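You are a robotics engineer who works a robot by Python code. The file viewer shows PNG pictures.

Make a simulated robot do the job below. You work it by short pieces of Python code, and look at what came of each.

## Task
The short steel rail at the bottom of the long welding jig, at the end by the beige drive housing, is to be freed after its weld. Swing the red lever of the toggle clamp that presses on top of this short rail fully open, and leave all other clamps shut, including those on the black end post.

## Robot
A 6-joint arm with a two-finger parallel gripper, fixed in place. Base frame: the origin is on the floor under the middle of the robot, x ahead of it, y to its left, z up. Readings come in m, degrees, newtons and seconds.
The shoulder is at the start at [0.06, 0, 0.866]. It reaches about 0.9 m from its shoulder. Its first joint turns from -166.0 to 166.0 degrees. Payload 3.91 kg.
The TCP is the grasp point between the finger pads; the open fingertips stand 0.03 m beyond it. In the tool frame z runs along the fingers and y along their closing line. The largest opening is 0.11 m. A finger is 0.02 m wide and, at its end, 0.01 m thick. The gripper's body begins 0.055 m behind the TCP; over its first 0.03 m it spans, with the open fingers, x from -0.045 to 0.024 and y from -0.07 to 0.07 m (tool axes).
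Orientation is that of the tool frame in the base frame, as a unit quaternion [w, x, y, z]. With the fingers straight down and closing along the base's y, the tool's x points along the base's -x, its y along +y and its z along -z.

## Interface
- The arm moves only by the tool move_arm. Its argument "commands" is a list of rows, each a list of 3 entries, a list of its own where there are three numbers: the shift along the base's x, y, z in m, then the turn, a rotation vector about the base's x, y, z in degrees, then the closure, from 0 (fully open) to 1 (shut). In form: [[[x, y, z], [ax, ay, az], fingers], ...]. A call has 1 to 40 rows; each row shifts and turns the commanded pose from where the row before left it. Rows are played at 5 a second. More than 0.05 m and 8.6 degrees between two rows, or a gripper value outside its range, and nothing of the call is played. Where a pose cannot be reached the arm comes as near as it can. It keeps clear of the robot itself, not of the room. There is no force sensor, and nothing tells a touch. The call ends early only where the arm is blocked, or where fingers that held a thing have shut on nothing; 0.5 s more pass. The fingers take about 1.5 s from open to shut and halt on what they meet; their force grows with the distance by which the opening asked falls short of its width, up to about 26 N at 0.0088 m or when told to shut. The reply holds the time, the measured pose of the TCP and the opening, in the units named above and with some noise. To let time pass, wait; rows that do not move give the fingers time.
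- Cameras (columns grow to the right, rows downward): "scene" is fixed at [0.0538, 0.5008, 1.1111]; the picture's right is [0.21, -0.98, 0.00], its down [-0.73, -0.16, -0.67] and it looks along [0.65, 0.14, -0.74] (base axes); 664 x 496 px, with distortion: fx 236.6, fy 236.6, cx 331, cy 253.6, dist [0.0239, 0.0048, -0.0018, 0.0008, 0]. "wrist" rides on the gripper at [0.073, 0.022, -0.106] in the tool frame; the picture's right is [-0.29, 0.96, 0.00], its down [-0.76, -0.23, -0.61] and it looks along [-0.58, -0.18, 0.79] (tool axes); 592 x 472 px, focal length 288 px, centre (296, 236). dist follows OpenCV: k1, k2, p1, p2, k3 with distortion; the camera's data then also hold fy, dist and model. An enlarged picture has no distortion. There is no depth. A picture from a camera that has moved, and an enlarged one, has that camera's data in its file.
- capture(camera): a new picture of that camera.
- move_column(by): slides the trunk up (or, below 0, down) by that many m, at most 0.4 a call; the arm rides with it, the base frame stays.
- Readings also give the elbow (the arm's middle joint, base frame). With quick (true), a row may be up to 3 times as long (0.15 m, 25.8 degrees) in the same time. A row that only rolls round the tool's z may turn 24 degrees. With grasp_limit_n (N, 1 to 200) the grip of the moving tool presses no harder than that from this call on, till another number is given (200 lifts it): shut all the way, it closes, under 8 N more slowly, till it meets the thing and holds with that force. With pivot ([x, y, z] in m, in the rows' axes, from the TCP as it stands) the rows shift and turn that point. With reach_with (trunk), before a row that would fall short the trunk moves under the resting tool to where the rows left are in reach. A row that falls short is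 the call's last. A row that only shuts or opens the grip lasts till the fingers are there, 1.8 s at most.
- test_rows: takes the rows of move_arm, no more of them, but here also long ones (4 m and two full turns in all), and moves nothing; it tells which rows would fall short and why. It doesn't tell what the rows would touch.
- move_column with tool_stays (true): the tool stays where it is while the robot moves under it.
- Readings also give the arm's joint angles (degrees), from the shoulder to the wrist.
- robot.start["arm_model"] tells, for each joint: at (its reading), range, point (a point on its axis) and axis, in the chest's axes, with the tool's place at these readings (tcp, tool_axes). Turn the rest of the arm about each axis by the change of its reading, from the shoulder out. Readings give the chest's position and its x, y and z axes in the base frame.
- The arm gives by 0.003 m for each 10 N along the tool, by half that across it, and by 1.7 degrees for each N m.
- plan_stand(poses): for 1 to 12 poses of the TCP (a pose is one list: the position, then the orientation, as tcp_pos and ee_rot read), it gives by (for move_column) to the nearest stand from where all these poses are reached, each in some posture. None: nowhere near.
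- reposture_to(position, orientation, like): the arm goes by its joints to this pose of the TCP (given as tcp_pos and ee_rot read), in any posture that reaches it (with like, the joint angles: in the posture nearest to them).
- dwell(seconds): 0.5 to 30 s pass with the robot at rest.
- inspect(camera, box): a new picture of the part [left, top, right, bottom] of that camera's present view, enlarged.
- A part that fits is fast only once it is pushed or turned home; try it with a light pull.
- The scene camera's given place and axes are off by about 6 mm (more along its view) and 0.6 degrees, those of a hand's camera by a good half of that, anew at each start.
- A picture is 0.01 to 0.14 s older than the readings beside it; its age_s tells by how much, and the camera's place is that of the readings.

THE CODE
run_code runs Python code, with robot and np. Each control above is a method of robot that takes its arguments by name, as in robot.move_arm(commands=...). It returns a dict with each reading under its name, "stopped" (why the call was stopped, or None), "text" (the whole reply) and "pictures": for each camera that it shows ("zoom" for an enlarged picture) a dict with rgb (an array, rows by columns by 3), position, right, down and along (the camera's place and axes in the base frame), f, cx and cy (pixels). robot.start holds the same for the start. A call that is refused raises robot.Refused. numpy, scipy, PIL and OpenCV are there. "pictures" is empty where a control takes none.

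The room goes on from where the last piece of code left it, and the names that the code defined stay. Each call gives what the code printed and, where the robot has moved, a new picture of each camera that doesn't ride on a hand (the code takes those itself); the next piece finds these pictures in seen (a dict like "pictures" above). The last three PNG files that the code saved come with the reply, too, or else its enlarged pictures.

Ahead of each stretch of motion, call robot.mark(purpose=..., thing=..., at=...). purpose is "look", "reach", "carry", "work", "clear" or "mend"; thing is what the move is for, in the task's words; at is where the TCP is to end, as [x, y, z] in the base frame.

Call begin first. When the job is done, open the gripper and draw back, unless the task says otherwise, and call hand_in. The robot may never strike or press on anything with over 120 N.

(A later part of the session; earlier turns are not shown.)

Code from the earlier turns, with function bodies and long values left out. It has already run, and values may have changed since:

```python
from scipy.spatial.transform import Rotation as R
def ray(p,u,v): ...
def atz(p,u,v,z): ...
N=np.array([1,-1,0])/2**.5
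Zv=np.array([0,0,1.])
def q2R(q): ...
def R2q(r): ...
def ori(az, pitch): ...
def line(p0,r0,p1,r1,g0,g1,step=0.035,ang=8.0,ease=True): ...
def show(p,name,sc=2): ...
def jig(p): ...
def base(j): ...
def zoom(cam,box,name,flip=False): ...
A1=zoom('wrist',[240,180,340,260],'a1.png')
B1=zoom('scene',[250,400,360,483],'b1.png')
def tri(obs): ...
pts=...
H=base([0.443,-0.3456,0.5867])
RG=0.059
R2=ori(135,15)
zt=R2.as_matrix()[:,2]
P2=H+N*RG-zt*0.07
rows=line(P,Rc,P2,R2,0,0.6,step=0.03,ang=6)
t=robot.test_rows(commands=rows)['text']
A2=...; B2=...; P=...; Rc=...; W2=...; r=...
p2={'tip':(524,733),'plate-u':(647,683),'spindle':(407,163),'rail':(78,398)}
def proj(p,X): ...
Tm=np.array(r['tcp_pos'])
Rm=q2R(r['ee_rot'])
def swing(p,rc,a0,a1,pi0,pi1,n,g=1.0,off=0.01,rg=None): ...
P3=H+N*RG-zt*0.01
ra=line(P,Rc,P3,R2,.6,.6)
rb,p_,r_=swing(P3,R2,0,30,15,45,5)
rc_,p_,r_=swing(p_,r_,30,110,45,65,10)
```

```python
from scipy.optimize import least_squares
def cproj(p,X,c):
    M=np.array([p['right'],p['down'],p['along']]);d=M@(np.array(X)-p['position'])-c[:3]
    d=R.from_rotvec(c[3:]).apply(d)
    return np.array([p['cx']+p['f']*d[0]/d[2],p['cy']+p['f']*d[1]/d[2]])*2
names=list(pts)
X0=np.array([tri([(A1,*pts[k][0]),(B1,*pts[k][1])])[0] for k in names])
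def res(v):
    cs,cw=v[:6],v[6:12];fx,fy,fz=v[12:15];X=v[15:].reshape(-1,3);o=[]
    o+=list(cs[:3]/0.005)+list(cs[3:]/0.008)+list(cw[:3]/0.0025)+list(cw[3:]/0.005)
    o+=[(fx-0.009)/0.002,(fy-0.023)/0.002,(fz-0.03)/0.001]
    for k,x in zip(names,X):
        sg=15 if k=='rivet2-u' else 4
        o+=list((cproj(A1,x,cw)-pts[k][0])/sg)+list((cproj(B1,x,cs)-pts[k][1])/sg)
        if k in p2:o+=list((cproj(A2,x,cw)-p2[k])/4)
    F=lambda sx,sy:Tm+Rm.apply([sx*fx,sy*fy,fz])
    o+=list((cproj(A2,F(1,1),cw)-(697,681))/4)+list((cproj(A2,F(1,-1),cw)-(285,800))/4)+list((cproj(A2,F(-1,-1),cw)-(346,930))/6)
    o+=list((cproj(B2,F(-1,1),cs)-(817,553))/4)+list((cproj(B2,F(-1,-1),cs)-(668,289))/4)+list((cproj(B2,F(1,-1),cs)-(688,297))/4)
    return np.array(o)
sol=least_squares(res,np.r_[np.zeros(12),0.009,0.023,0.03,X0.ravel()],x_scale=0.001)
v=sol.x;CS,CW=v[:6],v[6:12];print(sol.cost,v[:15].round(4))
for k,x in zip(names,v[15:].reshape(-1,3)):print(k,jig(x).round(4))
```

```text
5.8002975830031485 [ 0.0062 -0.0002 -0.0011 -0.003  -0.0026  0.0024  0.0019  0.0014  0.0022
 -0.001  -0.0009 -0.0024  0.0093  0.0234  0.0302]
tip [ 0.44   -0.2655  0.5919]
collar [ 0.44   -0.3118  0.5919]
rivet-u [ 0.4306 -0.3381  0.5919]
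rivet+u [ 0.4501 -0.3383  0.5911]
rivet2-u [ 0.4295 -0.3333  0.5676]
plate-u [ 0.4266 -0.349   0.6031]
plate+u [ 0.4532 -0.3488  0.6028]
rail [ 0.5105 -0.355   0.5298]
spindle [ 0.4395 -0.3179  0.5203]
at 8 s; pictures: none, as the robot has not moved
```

```python
H=base([0.440,-0.3382,0.5917]);P=Tm.copy()
P3=H+N*RG-zt*0.01
rows=line(P,Rc,P3,R2,.6,.7,step=0.02)+[[[0,0,0],[0,0,0],1.0]]
robot.mark(purpose='reach',thing='red lever of the toggle clamp on the short rail',at=P3.tolist())
r=robot.move_arm(commands=rows);print(r['text'],r['stopped'],jig(P3),jig(np.array(r['tcp_pos'])))
P=P3
A3=zoom('wrist',[170,40,450,300],'a3.png')
B3=zoom('scene',[270,370,400,468],'b3.png')
```

```text
time: 9.6
tcp_pos: [0.1211, 0.5017, 0.5961]
ee_rot: [-0.232, 0.734, -0.304, -0.562]
width: 0.0162
joint angles: [-60.9, 76.4, 0.0, 87.1, 100.7, 71.2, -163.1]
elbow: [0.2287, 0.304, 0.9851]
joints allow a turn about the tool's z of: [330.0, 0.0]
trunk travel left (down, up): [-0.306, 0.284]
chest position: [0.0007, 0.0022, 0.8664]
chest axes: [[1.0, 0.0, -0.0004], [0.0, 1.0, -0.0017], [0.0004, 0.0017, 1.0]] None [ 0.44       -0.26954074  0.59428819] [ 0.4403861  -0.26912484  0.5961    ]
at 10 s; pictures: scene, a3.png, b3.png
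```

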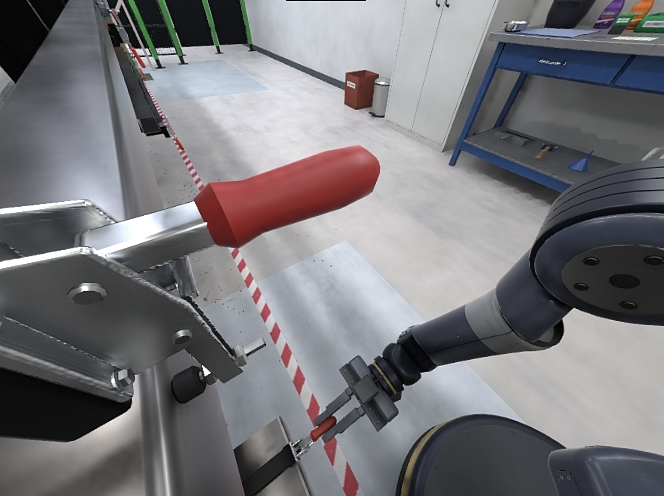

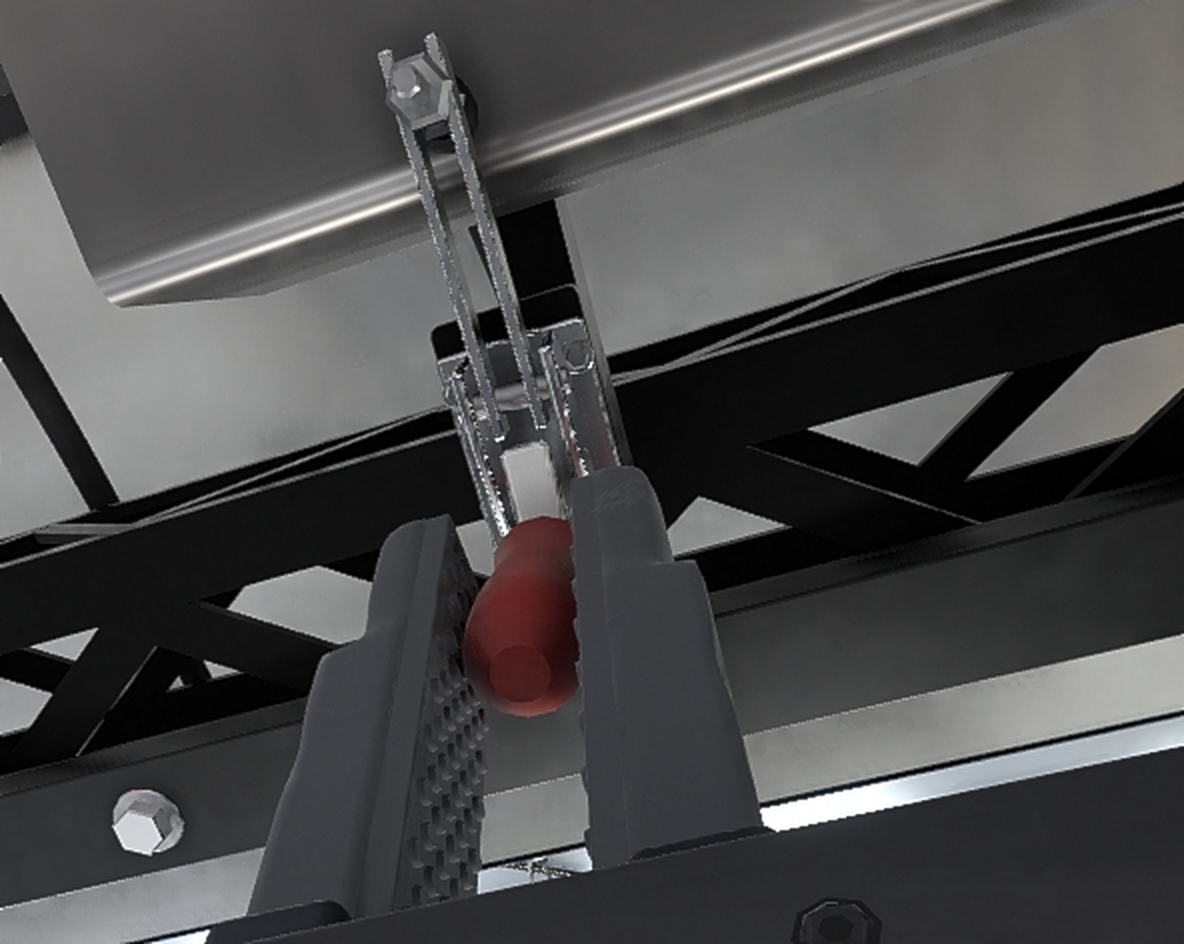

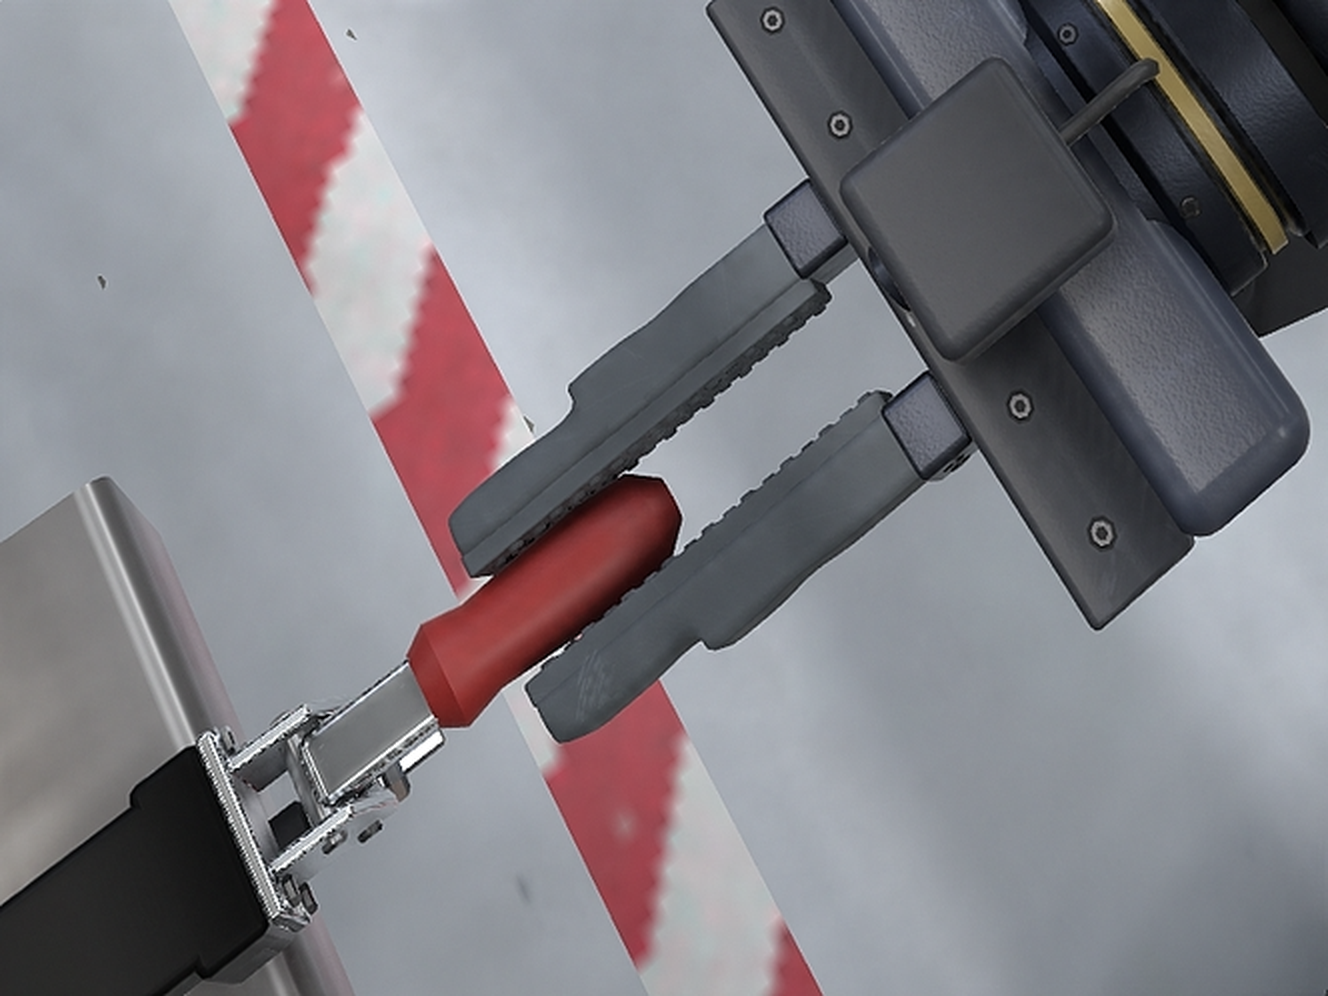

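```python
ra,p_,r_=swing(P,Rc,0,25,15,40,6);rb,p_,r_=swing(p_,r_,25,50,40,52,5)
robot.mark(purpose='work',thing='red lever of the toggle clamp on the short rail',at=p_.tolist())
r=robot.move_arm(commands=ra+rb);P,Rc=p_,r_
def rep(r):
    print(r['text'],r['stopped']);print('cmd',jig(P).round(4),'meas',jig(np.array(r['tcp_pos'])).round(4),'rot err',jig((q2R(r['ee_rot'])*Rc.inv()).as_rotvec(degrees=True)).round(2))
rep(r)
A4=zoom('wrist',[170,40,450,300],'a4.png')
B4=zoom('scene',[250,370,380,468],'b4.png')
```

```text
time: 12.4
tcp_pos: [0.1049, 0.5172, 0.6441]
ee_rot: [-0.121, 0.875, -0.361, -0.298]
width: 0.0162
joint angles: [-72.8, 54.8, 0.0, 90.0, 67.1, 36.0, -119.1]
elbow: [0.1444, 0.2637, 1.1013]
joints allow a turn about the tool's z of: [290.0, -50.0]
trunk travel left (down, up): [-0.306, 0.284]
chest position: [0.0007, 0.0023, 0.8663]
chest axes: [[1.0, 0.0, -0.0003], [0.0, 1.0, -0.0019], [0.0003, 0.0019, 1.0]] None
cmd [ 0.44   -0.2941  0.6448] meas [ 0.4399 -0.2915  0.6441] rot err [-0.47 -0.19  0.23]
at 12 s; pictures: scene, a4.png, b4.png
```

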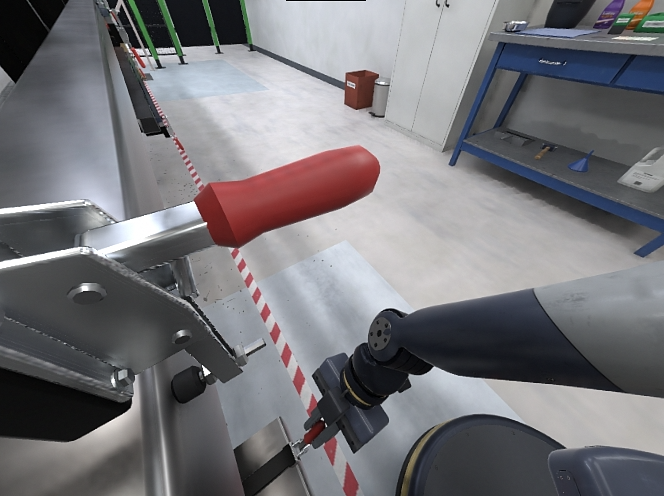

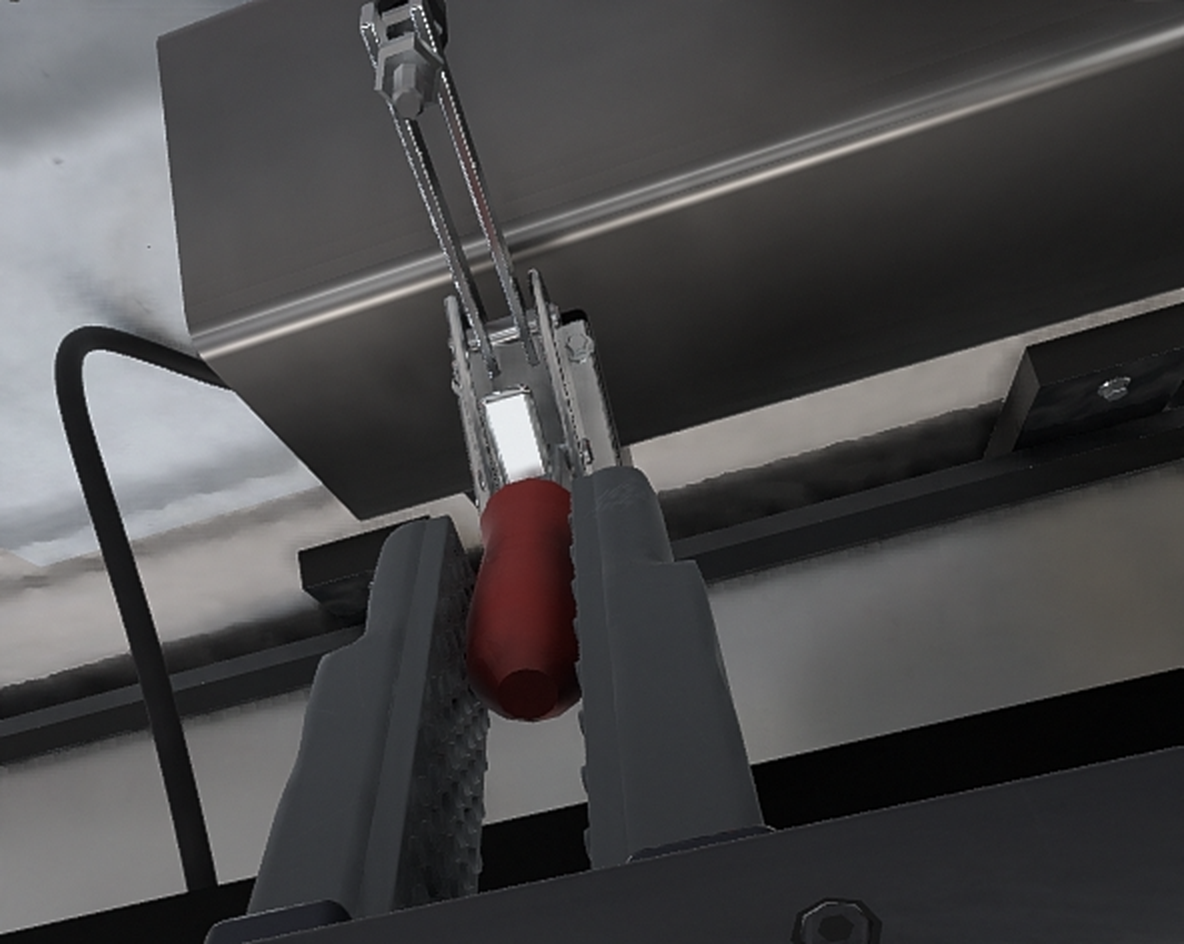

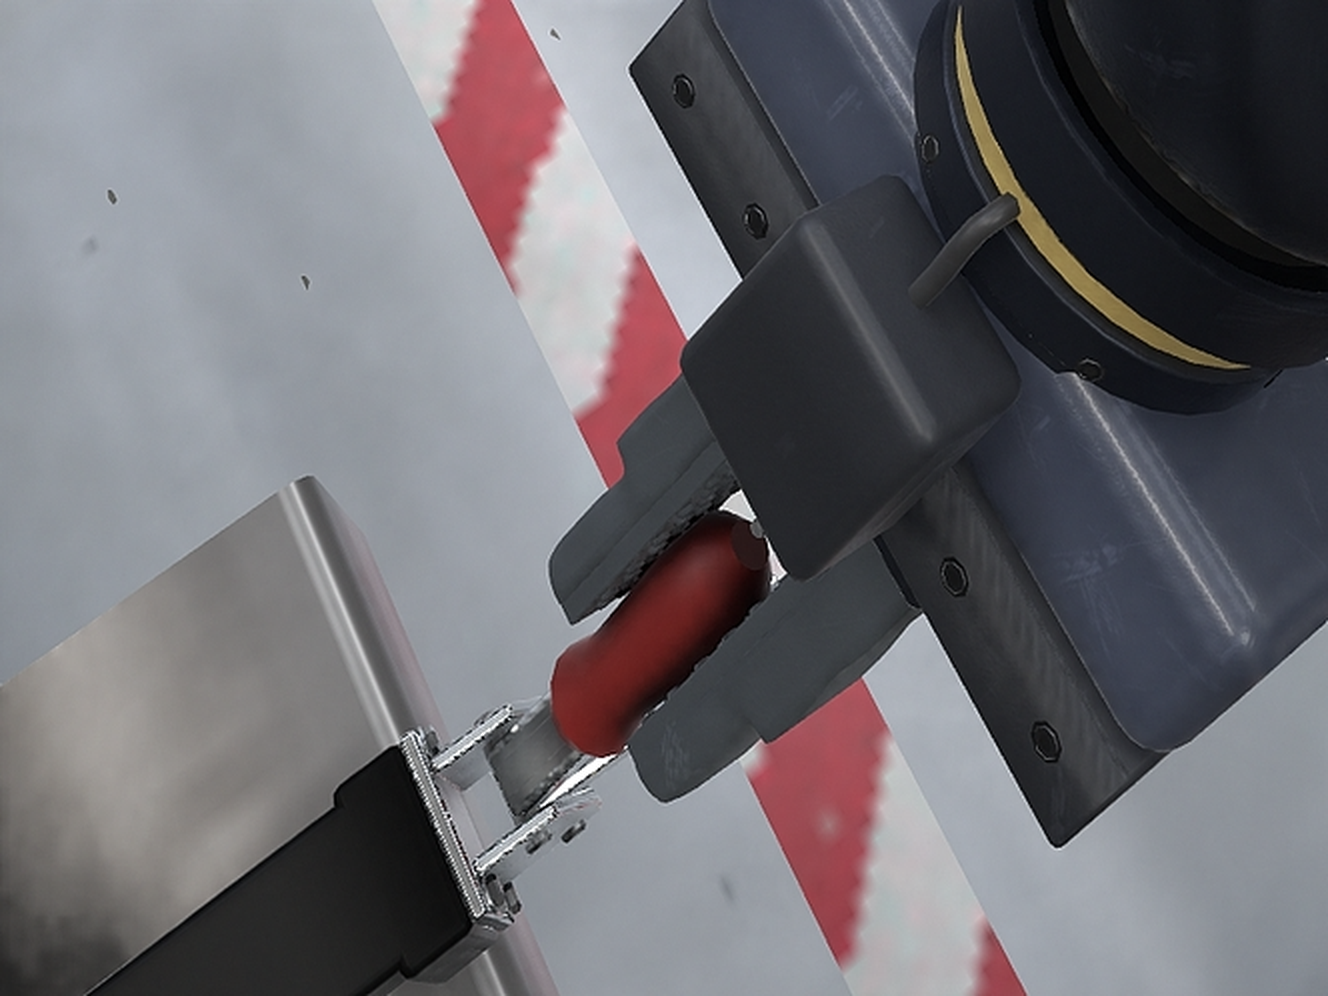

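```python
def fitpt(obs,x0=None):
    f=lambda x:np.concatenate([cproj(p,x,c)-uv for p,c,uv in obs]+[[(jig(x)[0]-0.440)*1000]])
    so=least_squares(f,H+0.03 if x0 is None else x0,x_scale=0.001);return so.x,so.fun.round(1)
def ang(x,h=None):
    d=jig(x-(H if h is None else h));return round(float(np.degrees(np.arctan2(d[2],d[1]))),1),round(float(np.hypot(d[1],d[2])),4)
HA=base([0.44,-0.3333,0.5676])
x,e=fitpt([(A3,CW,(521,674)),(B1,CS,(1035,232))]);print(jig(x),ang(x),e)
x,e=fitpt([(A4,CW,(528,693)),(B4,CS,(750,545))]);print(jig(x),ang(x),e)
x,e=fitpt([(A4,CW,(409,103)),(B4,CS,(757,530))]);print('spindle?',jig(x),ang(x,HA),e, ang(base([0.4395,-0.3179,0.5203]),HA))
```

```text
[ 0.43981162 -0.26584964  0.59451698] (2.2, 0.0724) [-0.9  0.4  0.4  0.9 -0.2]
[ 0.44014852 -0.29055535  0.64799378] (49.8, 0.0737) [ 1.2 -0.4 -0.6 -1.2  0.1]
spindle? [ 0.44442759 -0.28409884  0.56407297] (-4.1, 0.0493) [-30.6   9.9  19.4  32.4   4.4] (-72.0, 0.0497)
at 12 s; pictures: none, as the robot has not moved
```

```python
ra,p_,r_=swing(P,Rc,50,64,52,60,4)
robot.mark(purpose='work',thing='red lever of the toggle clamp on the short rail',at=p_.tolist())
r=robot.move_arm(commands=ra);P,Rc=p_,r_;rep(r)
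A5=zoom('wrist',[170,40,450,300],'a5.png')
B5=zoom('scene',[250,370,380,468],'b5.png')
```

```text
time: 13.7
tcp_pos: [0.0959, 0.5257, 0.6535]
ee_rot: [-0.098, 0.893, -0.37, -0.238]
width: 0.0162
joint angles: [-76.6, 53.0, 0.0, 87.1, 50.0, 33.6, -99.3]
elbow: [0.1247, 0.2662, 1.1087]
joints allow a turn about the tool's z of: [270.0, -70.0]
trunk travel left (down, up): [-0.306, 0.284]
chest position: [0.0009, 0.002, 0.8663]
chest axes: [[1.0, -0.0003, -0.0005], [0.0003, 1.0, -0.0016], [0.0005, 0.0016, 1.0]] None
cmd [ 0.44   -0.3073  0.6534] meas [ 0.4395 -0.3039  0.6535] rot err [-0.18 -0.06  0.  ]
at 14 s; pictures: scene, a5.png, b5.png
```

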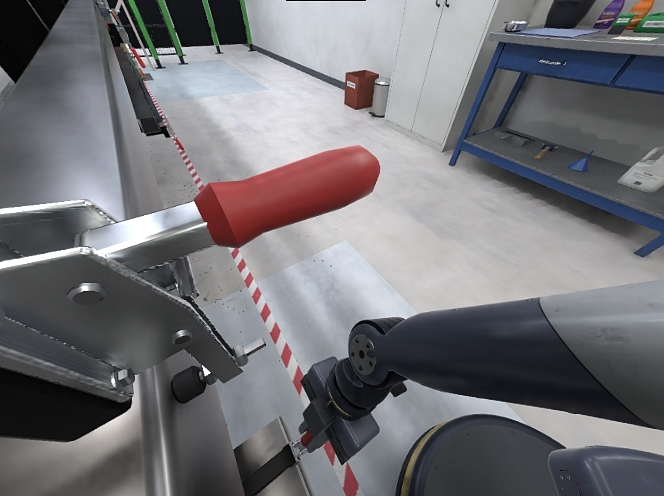

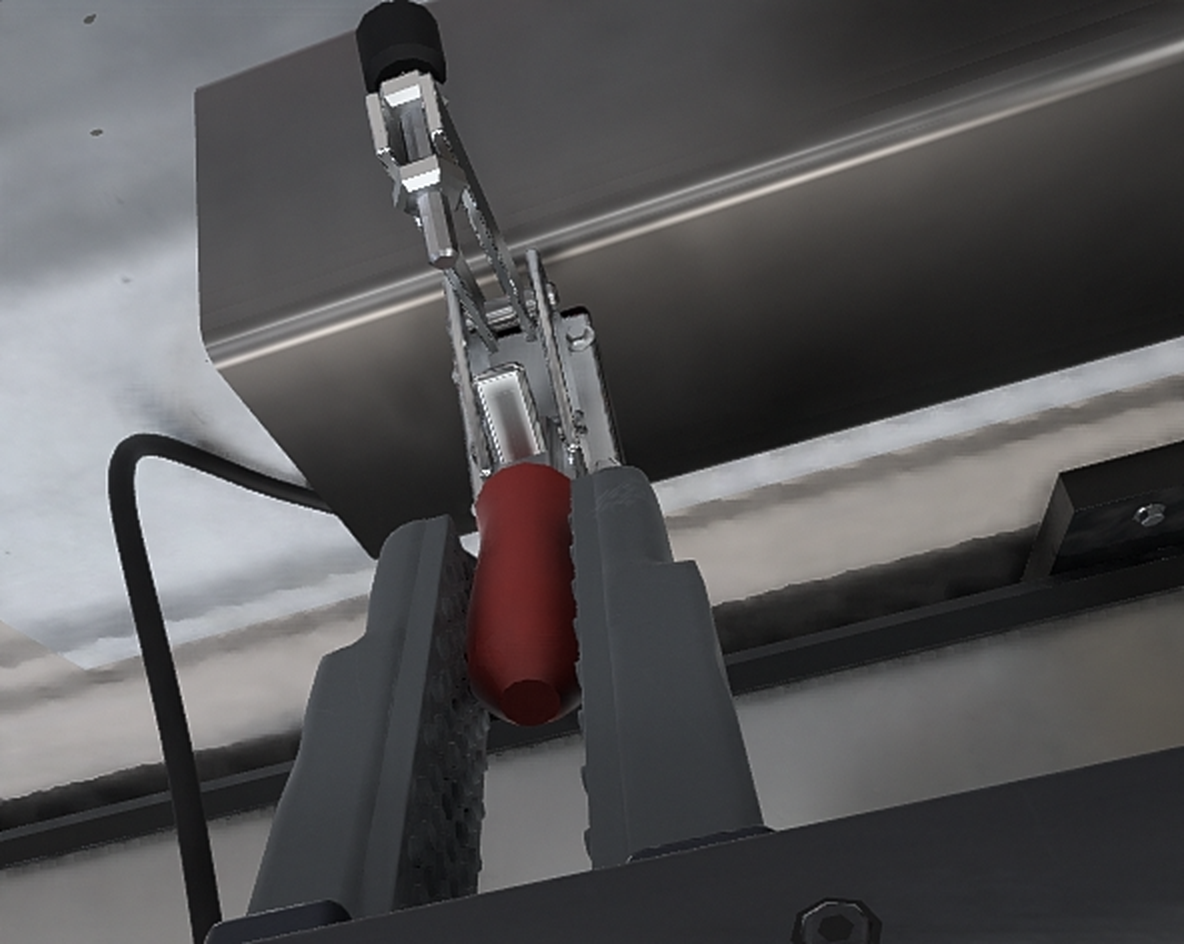

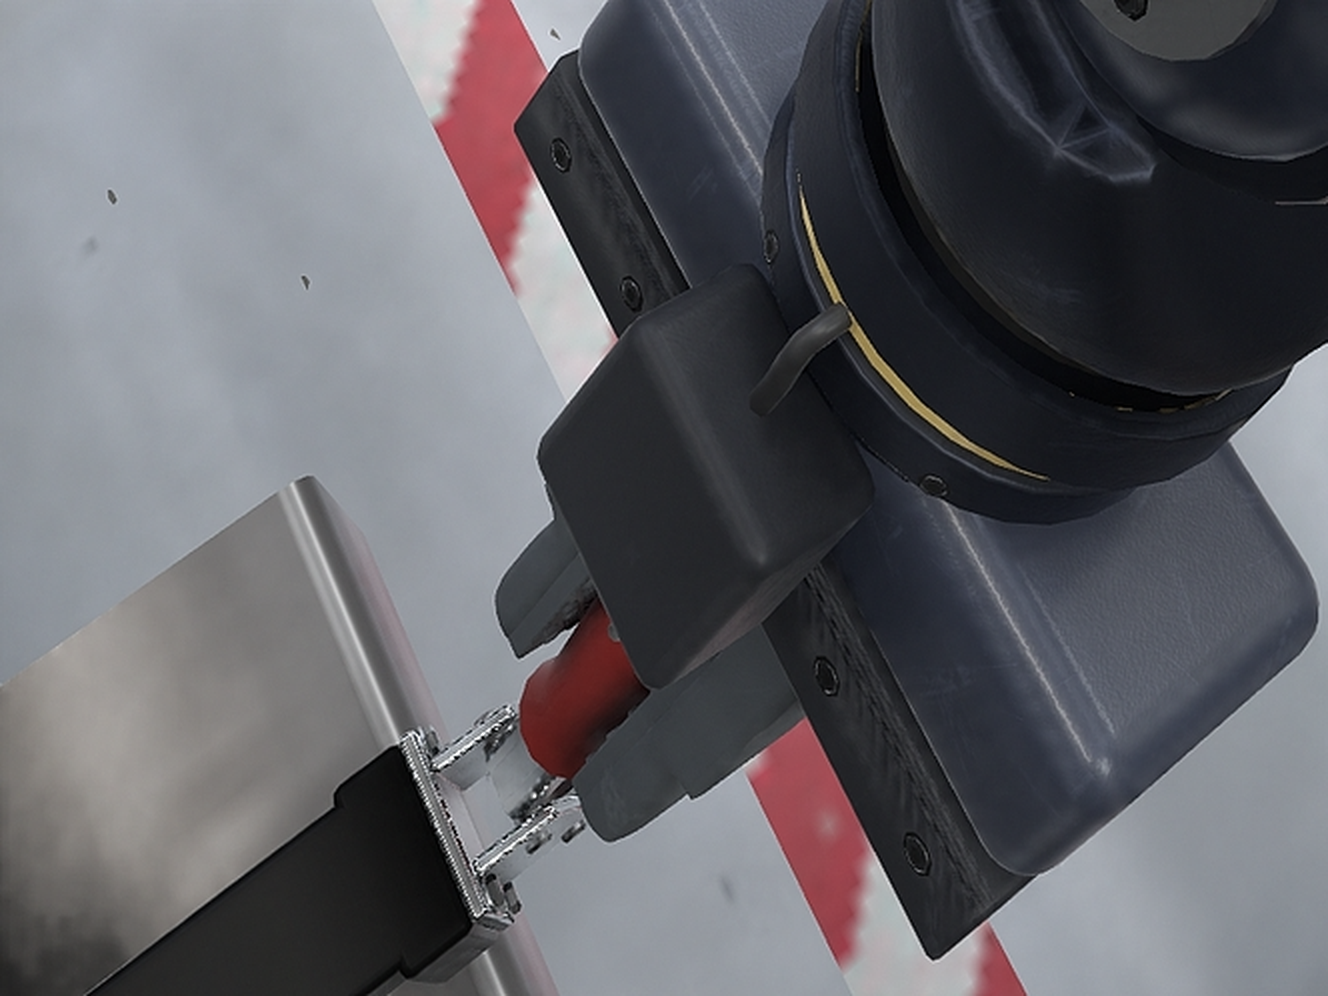

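```python
def circ(p,c,uv,h,rad,lo,hi):
    aa=np.arange(lo,hi,0.1);e=[np.linalg.norm(cproj(p,h+rad*(N*np.cos(np.radians(a))+Zv*np.sin(np.radians(a))),c)-uv) for a in aa]
    i=int(np.argmin(e));return round(aa[i],1),round(e[i],1)
for p,t,sp in [(A3,(521,674),(403,80)),(A4,(528,693),(409,103)),(A5,(530,702),(445,261))]:
    print('lever',circ(p,CW,t,H,0.073,-10,130),'arm',circ(p,CW,sp,HA,0.0497,-80,90))
```

```text
lever (np.float64(2.1), np.float64(3.5)) arm (np.float64(-65.6), np.float64(7.3))
lever (np.float64(50.1), np.float64(3.7)) arm (np.float64(-3.4), np.float64(0.7))
lever (np.float64(62.8), np.float64(3.6)) arm (np.float64(35.3), np.float64(0.6))
at 14 s; pictures: none, as the robot has not moved
```

```python
ra,p_,r_=swing(P,Rc,64,73,60,63,3)
robot.mark(purpose='work',thing='red lever of the toggle clamp on the short rail',at=p_.tolist())
r=robot.move_arm(commands=ra);P,Rc=p_,r_;rep(r)
A6=zoom('wrist',[170,40,450,300],'a6.png')
B6=zoom('scene',[250,370,380,468],'b6.png')
```

```text
time: 14.7
tcp_pos: [0.095, 0.5275, 0.654]
ee_rot: [-0.085, 0.899, -0.375, -0.208]
width: 0.0163
joint angles: [-78.2, 52.8, 0.0, 85.5, 41.3, 33.8, -89.9]
elbow: [0.1159, 0.2652, 1.1085]
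joints allow a turn about the tool's z of: [260.0, -80.0]
trunk travel left (down, up): [-0.306, 0.284]
chest position: [0.0018, 0.0013, 0.8658]
chest axes: [[1.0, -0.0011, -0.0015], [0.0011, 1.0, -0.0012], [0.0015, 0.0012, 1.0]] None
cmd [ 0.44   -0.3164  0.657 ] meas [ 0.4402 -0.3058  0.654 ] rot err [-1.02 -0.18 -0.24]
at 15 s; pictures: scene, a6.png, b6.png
```

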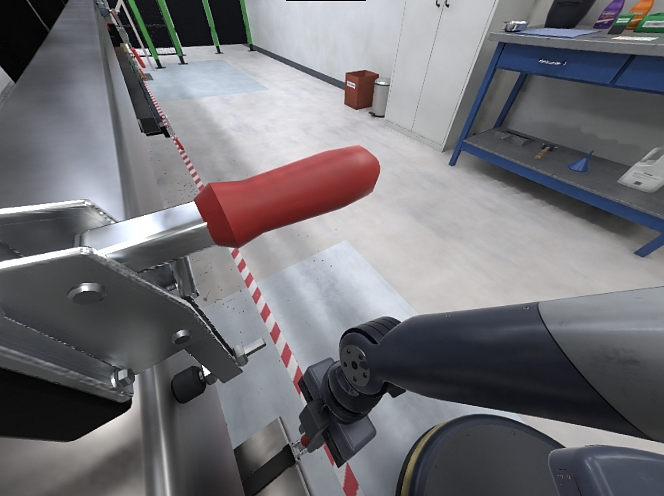

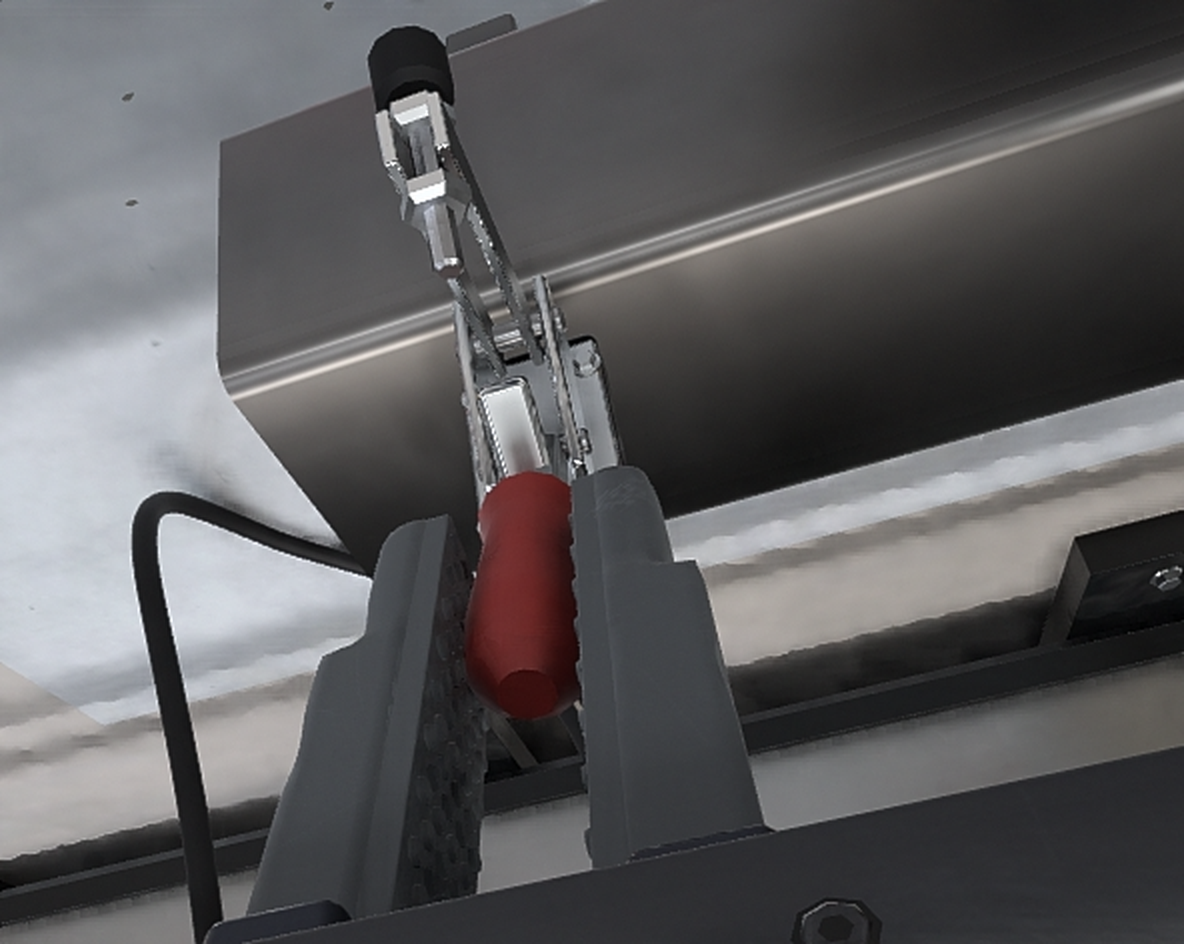

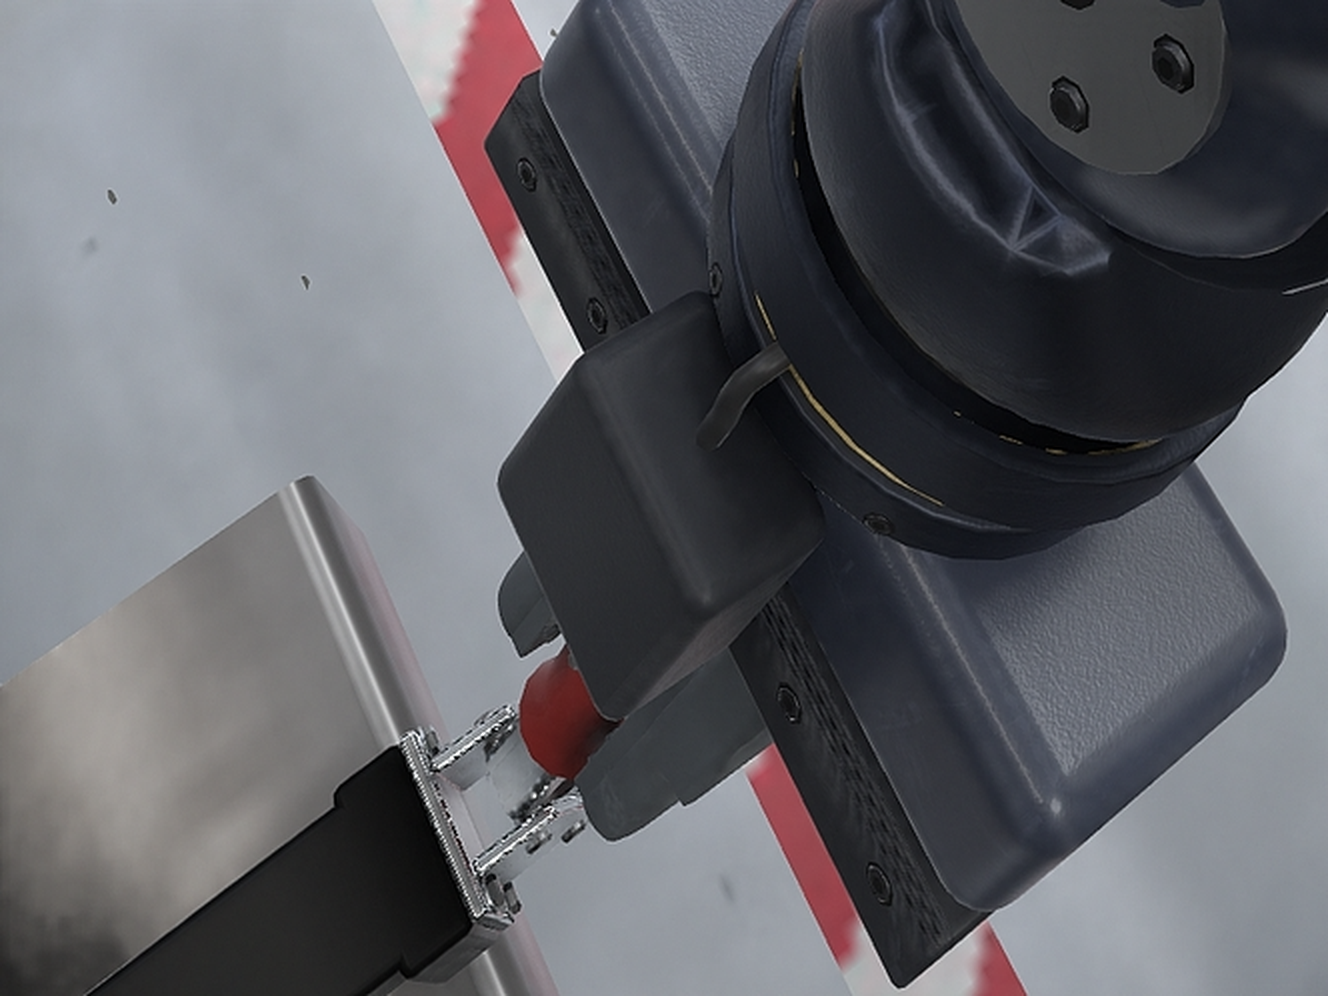

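```python
print('lever',circ(A6,CW,(528,692),H,0.073,-10,130))
ra,p_,r_=swing(P,Rc,73,65,63,63,1)
P7=base([0.44,-0.185,0.735])
rows=ra+[[[0,0,0],[0,0,0],0.62]]+line(p_,r_,P7,r_,0.62,0.0,step=0.03)
robot.mark(purpose='clear',thing='red lever of the toggle clamp on the short rail',at=P7.tolist())
r=robot.move_arm(commands=rows);P,Rc=P7,r_;rep(r)
import time;time.sleep(2)
W7=robot.capture(camera='wrist')['pictures']['wrist'];show(W7,'w7.png')
c=proj(W7,H)/2
A7=zoom('wrist',[int(c[0]-90),int(c[1]-72),int(c[0]+90),int(c[1]+72)],'a7.png')
B7=zoom('scene',[250,370,380,468],'b7.png')
```

```text
lever (np.float64(62.6), np.float64(5.1))
time: 17.1
tcp_pos: [0.1797, 0.4404, 0.7363]
ee_rot: [-0.088, 0.899, -0.371, -0.216]
width: 0.11
joint angles: [-63.7, 37.2, 0.0, 96.6, 38.4, 43.9, -99.1]
elbow: [0.1454, 0.176, 1.1731]
joints allow a turn about the tool's z of: [270.0, -70.0]
trunk travel left (down, up): [-0.306, 0.284]
chest position: [0.0004, 0.0021, 0.8662]
chest axes: [[1.0, 0.0, -0.0002], [0.0, 1.0, -0.0014], [0.0002, 0.0014, 1.0]] None
cmd [ 0.44  -0.185  0.735] meas [ 0.4385 -0.1843  0.7363] rot err [-0.03 -0.12  0.18]
at 17 s; pictures: scene, w7.png, a7.png, b7.png
```

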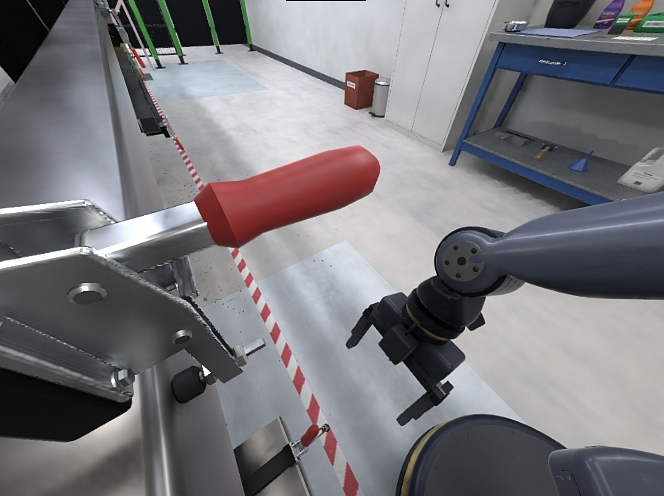

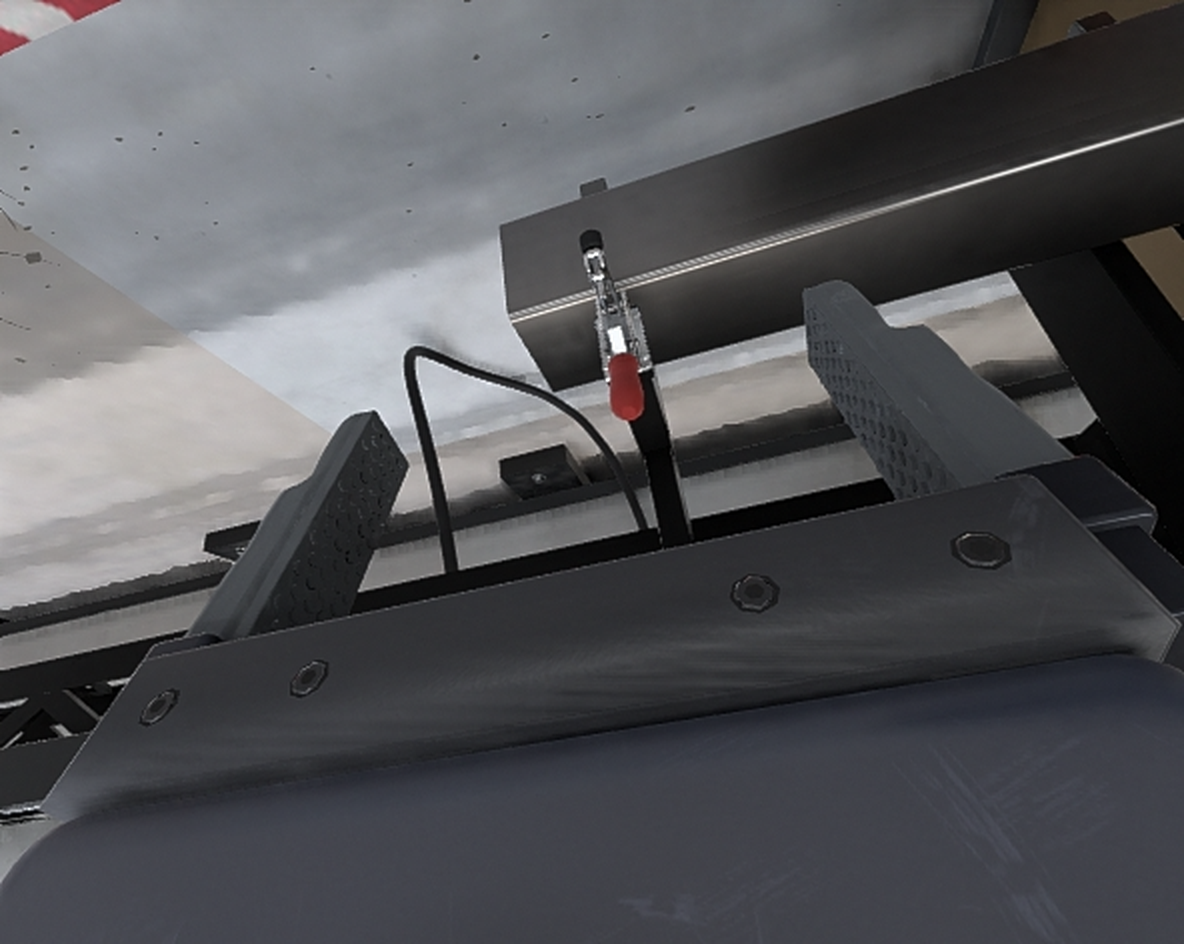

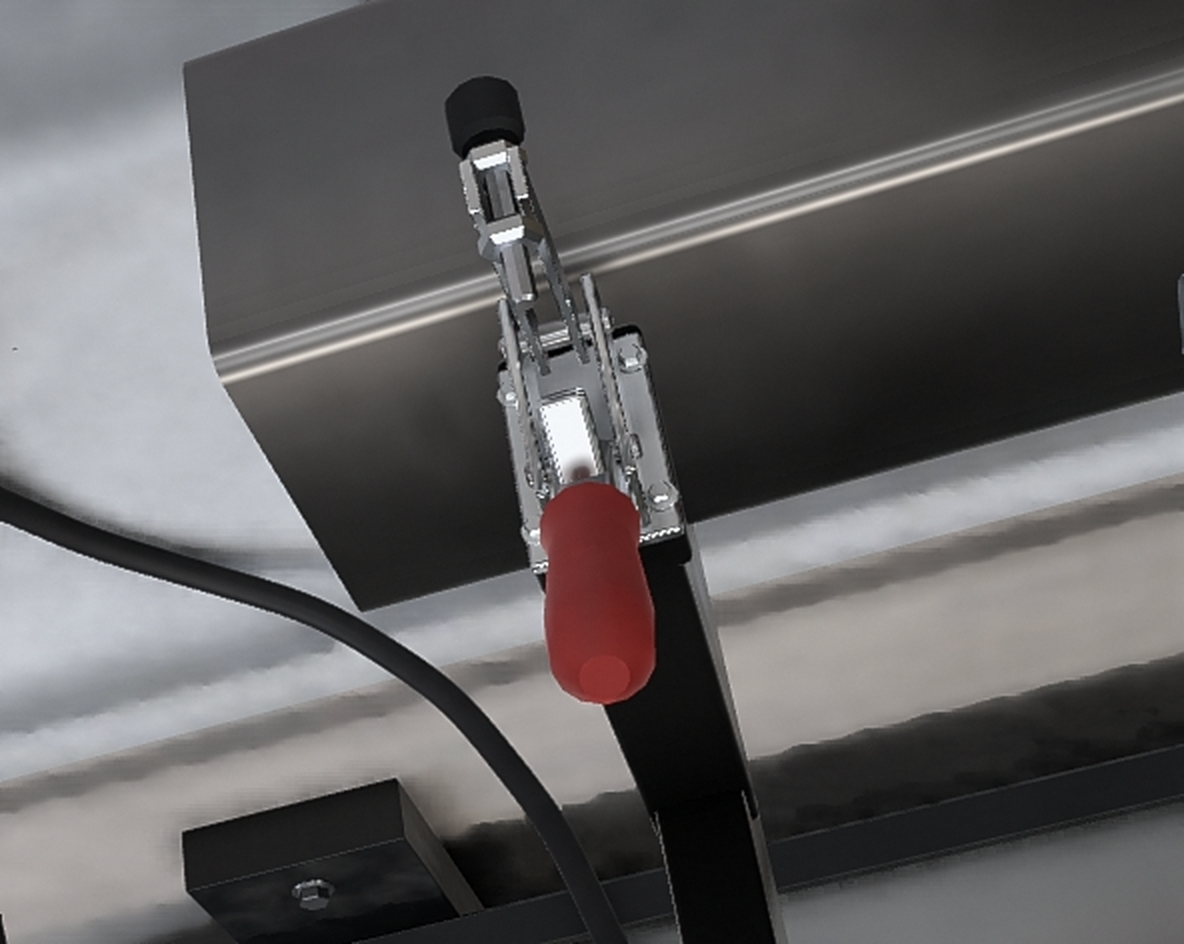

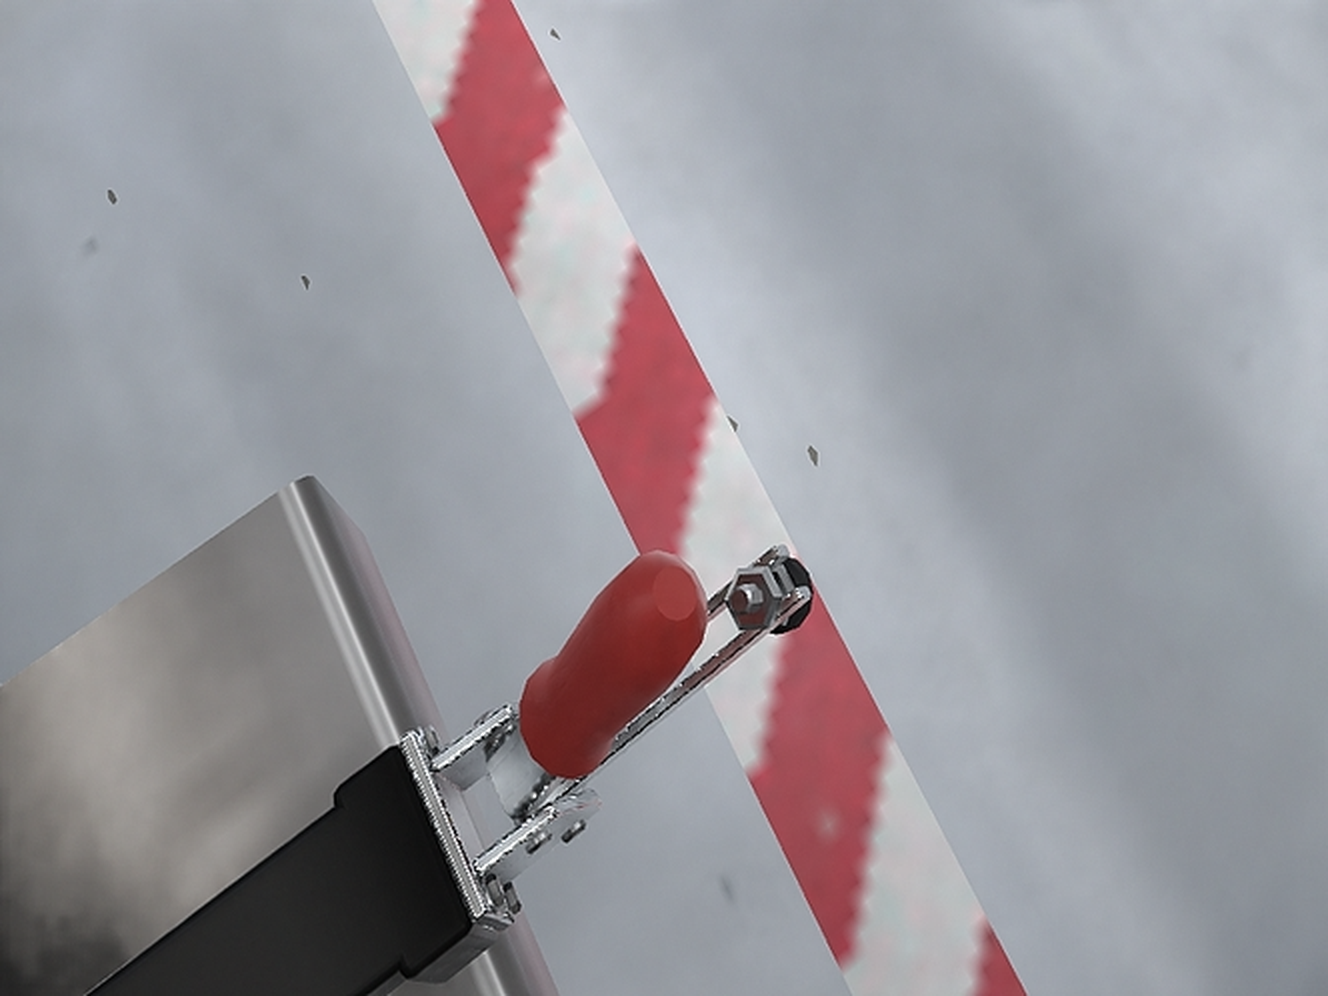

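Request:
hand_in()

```text
Handed in.
```

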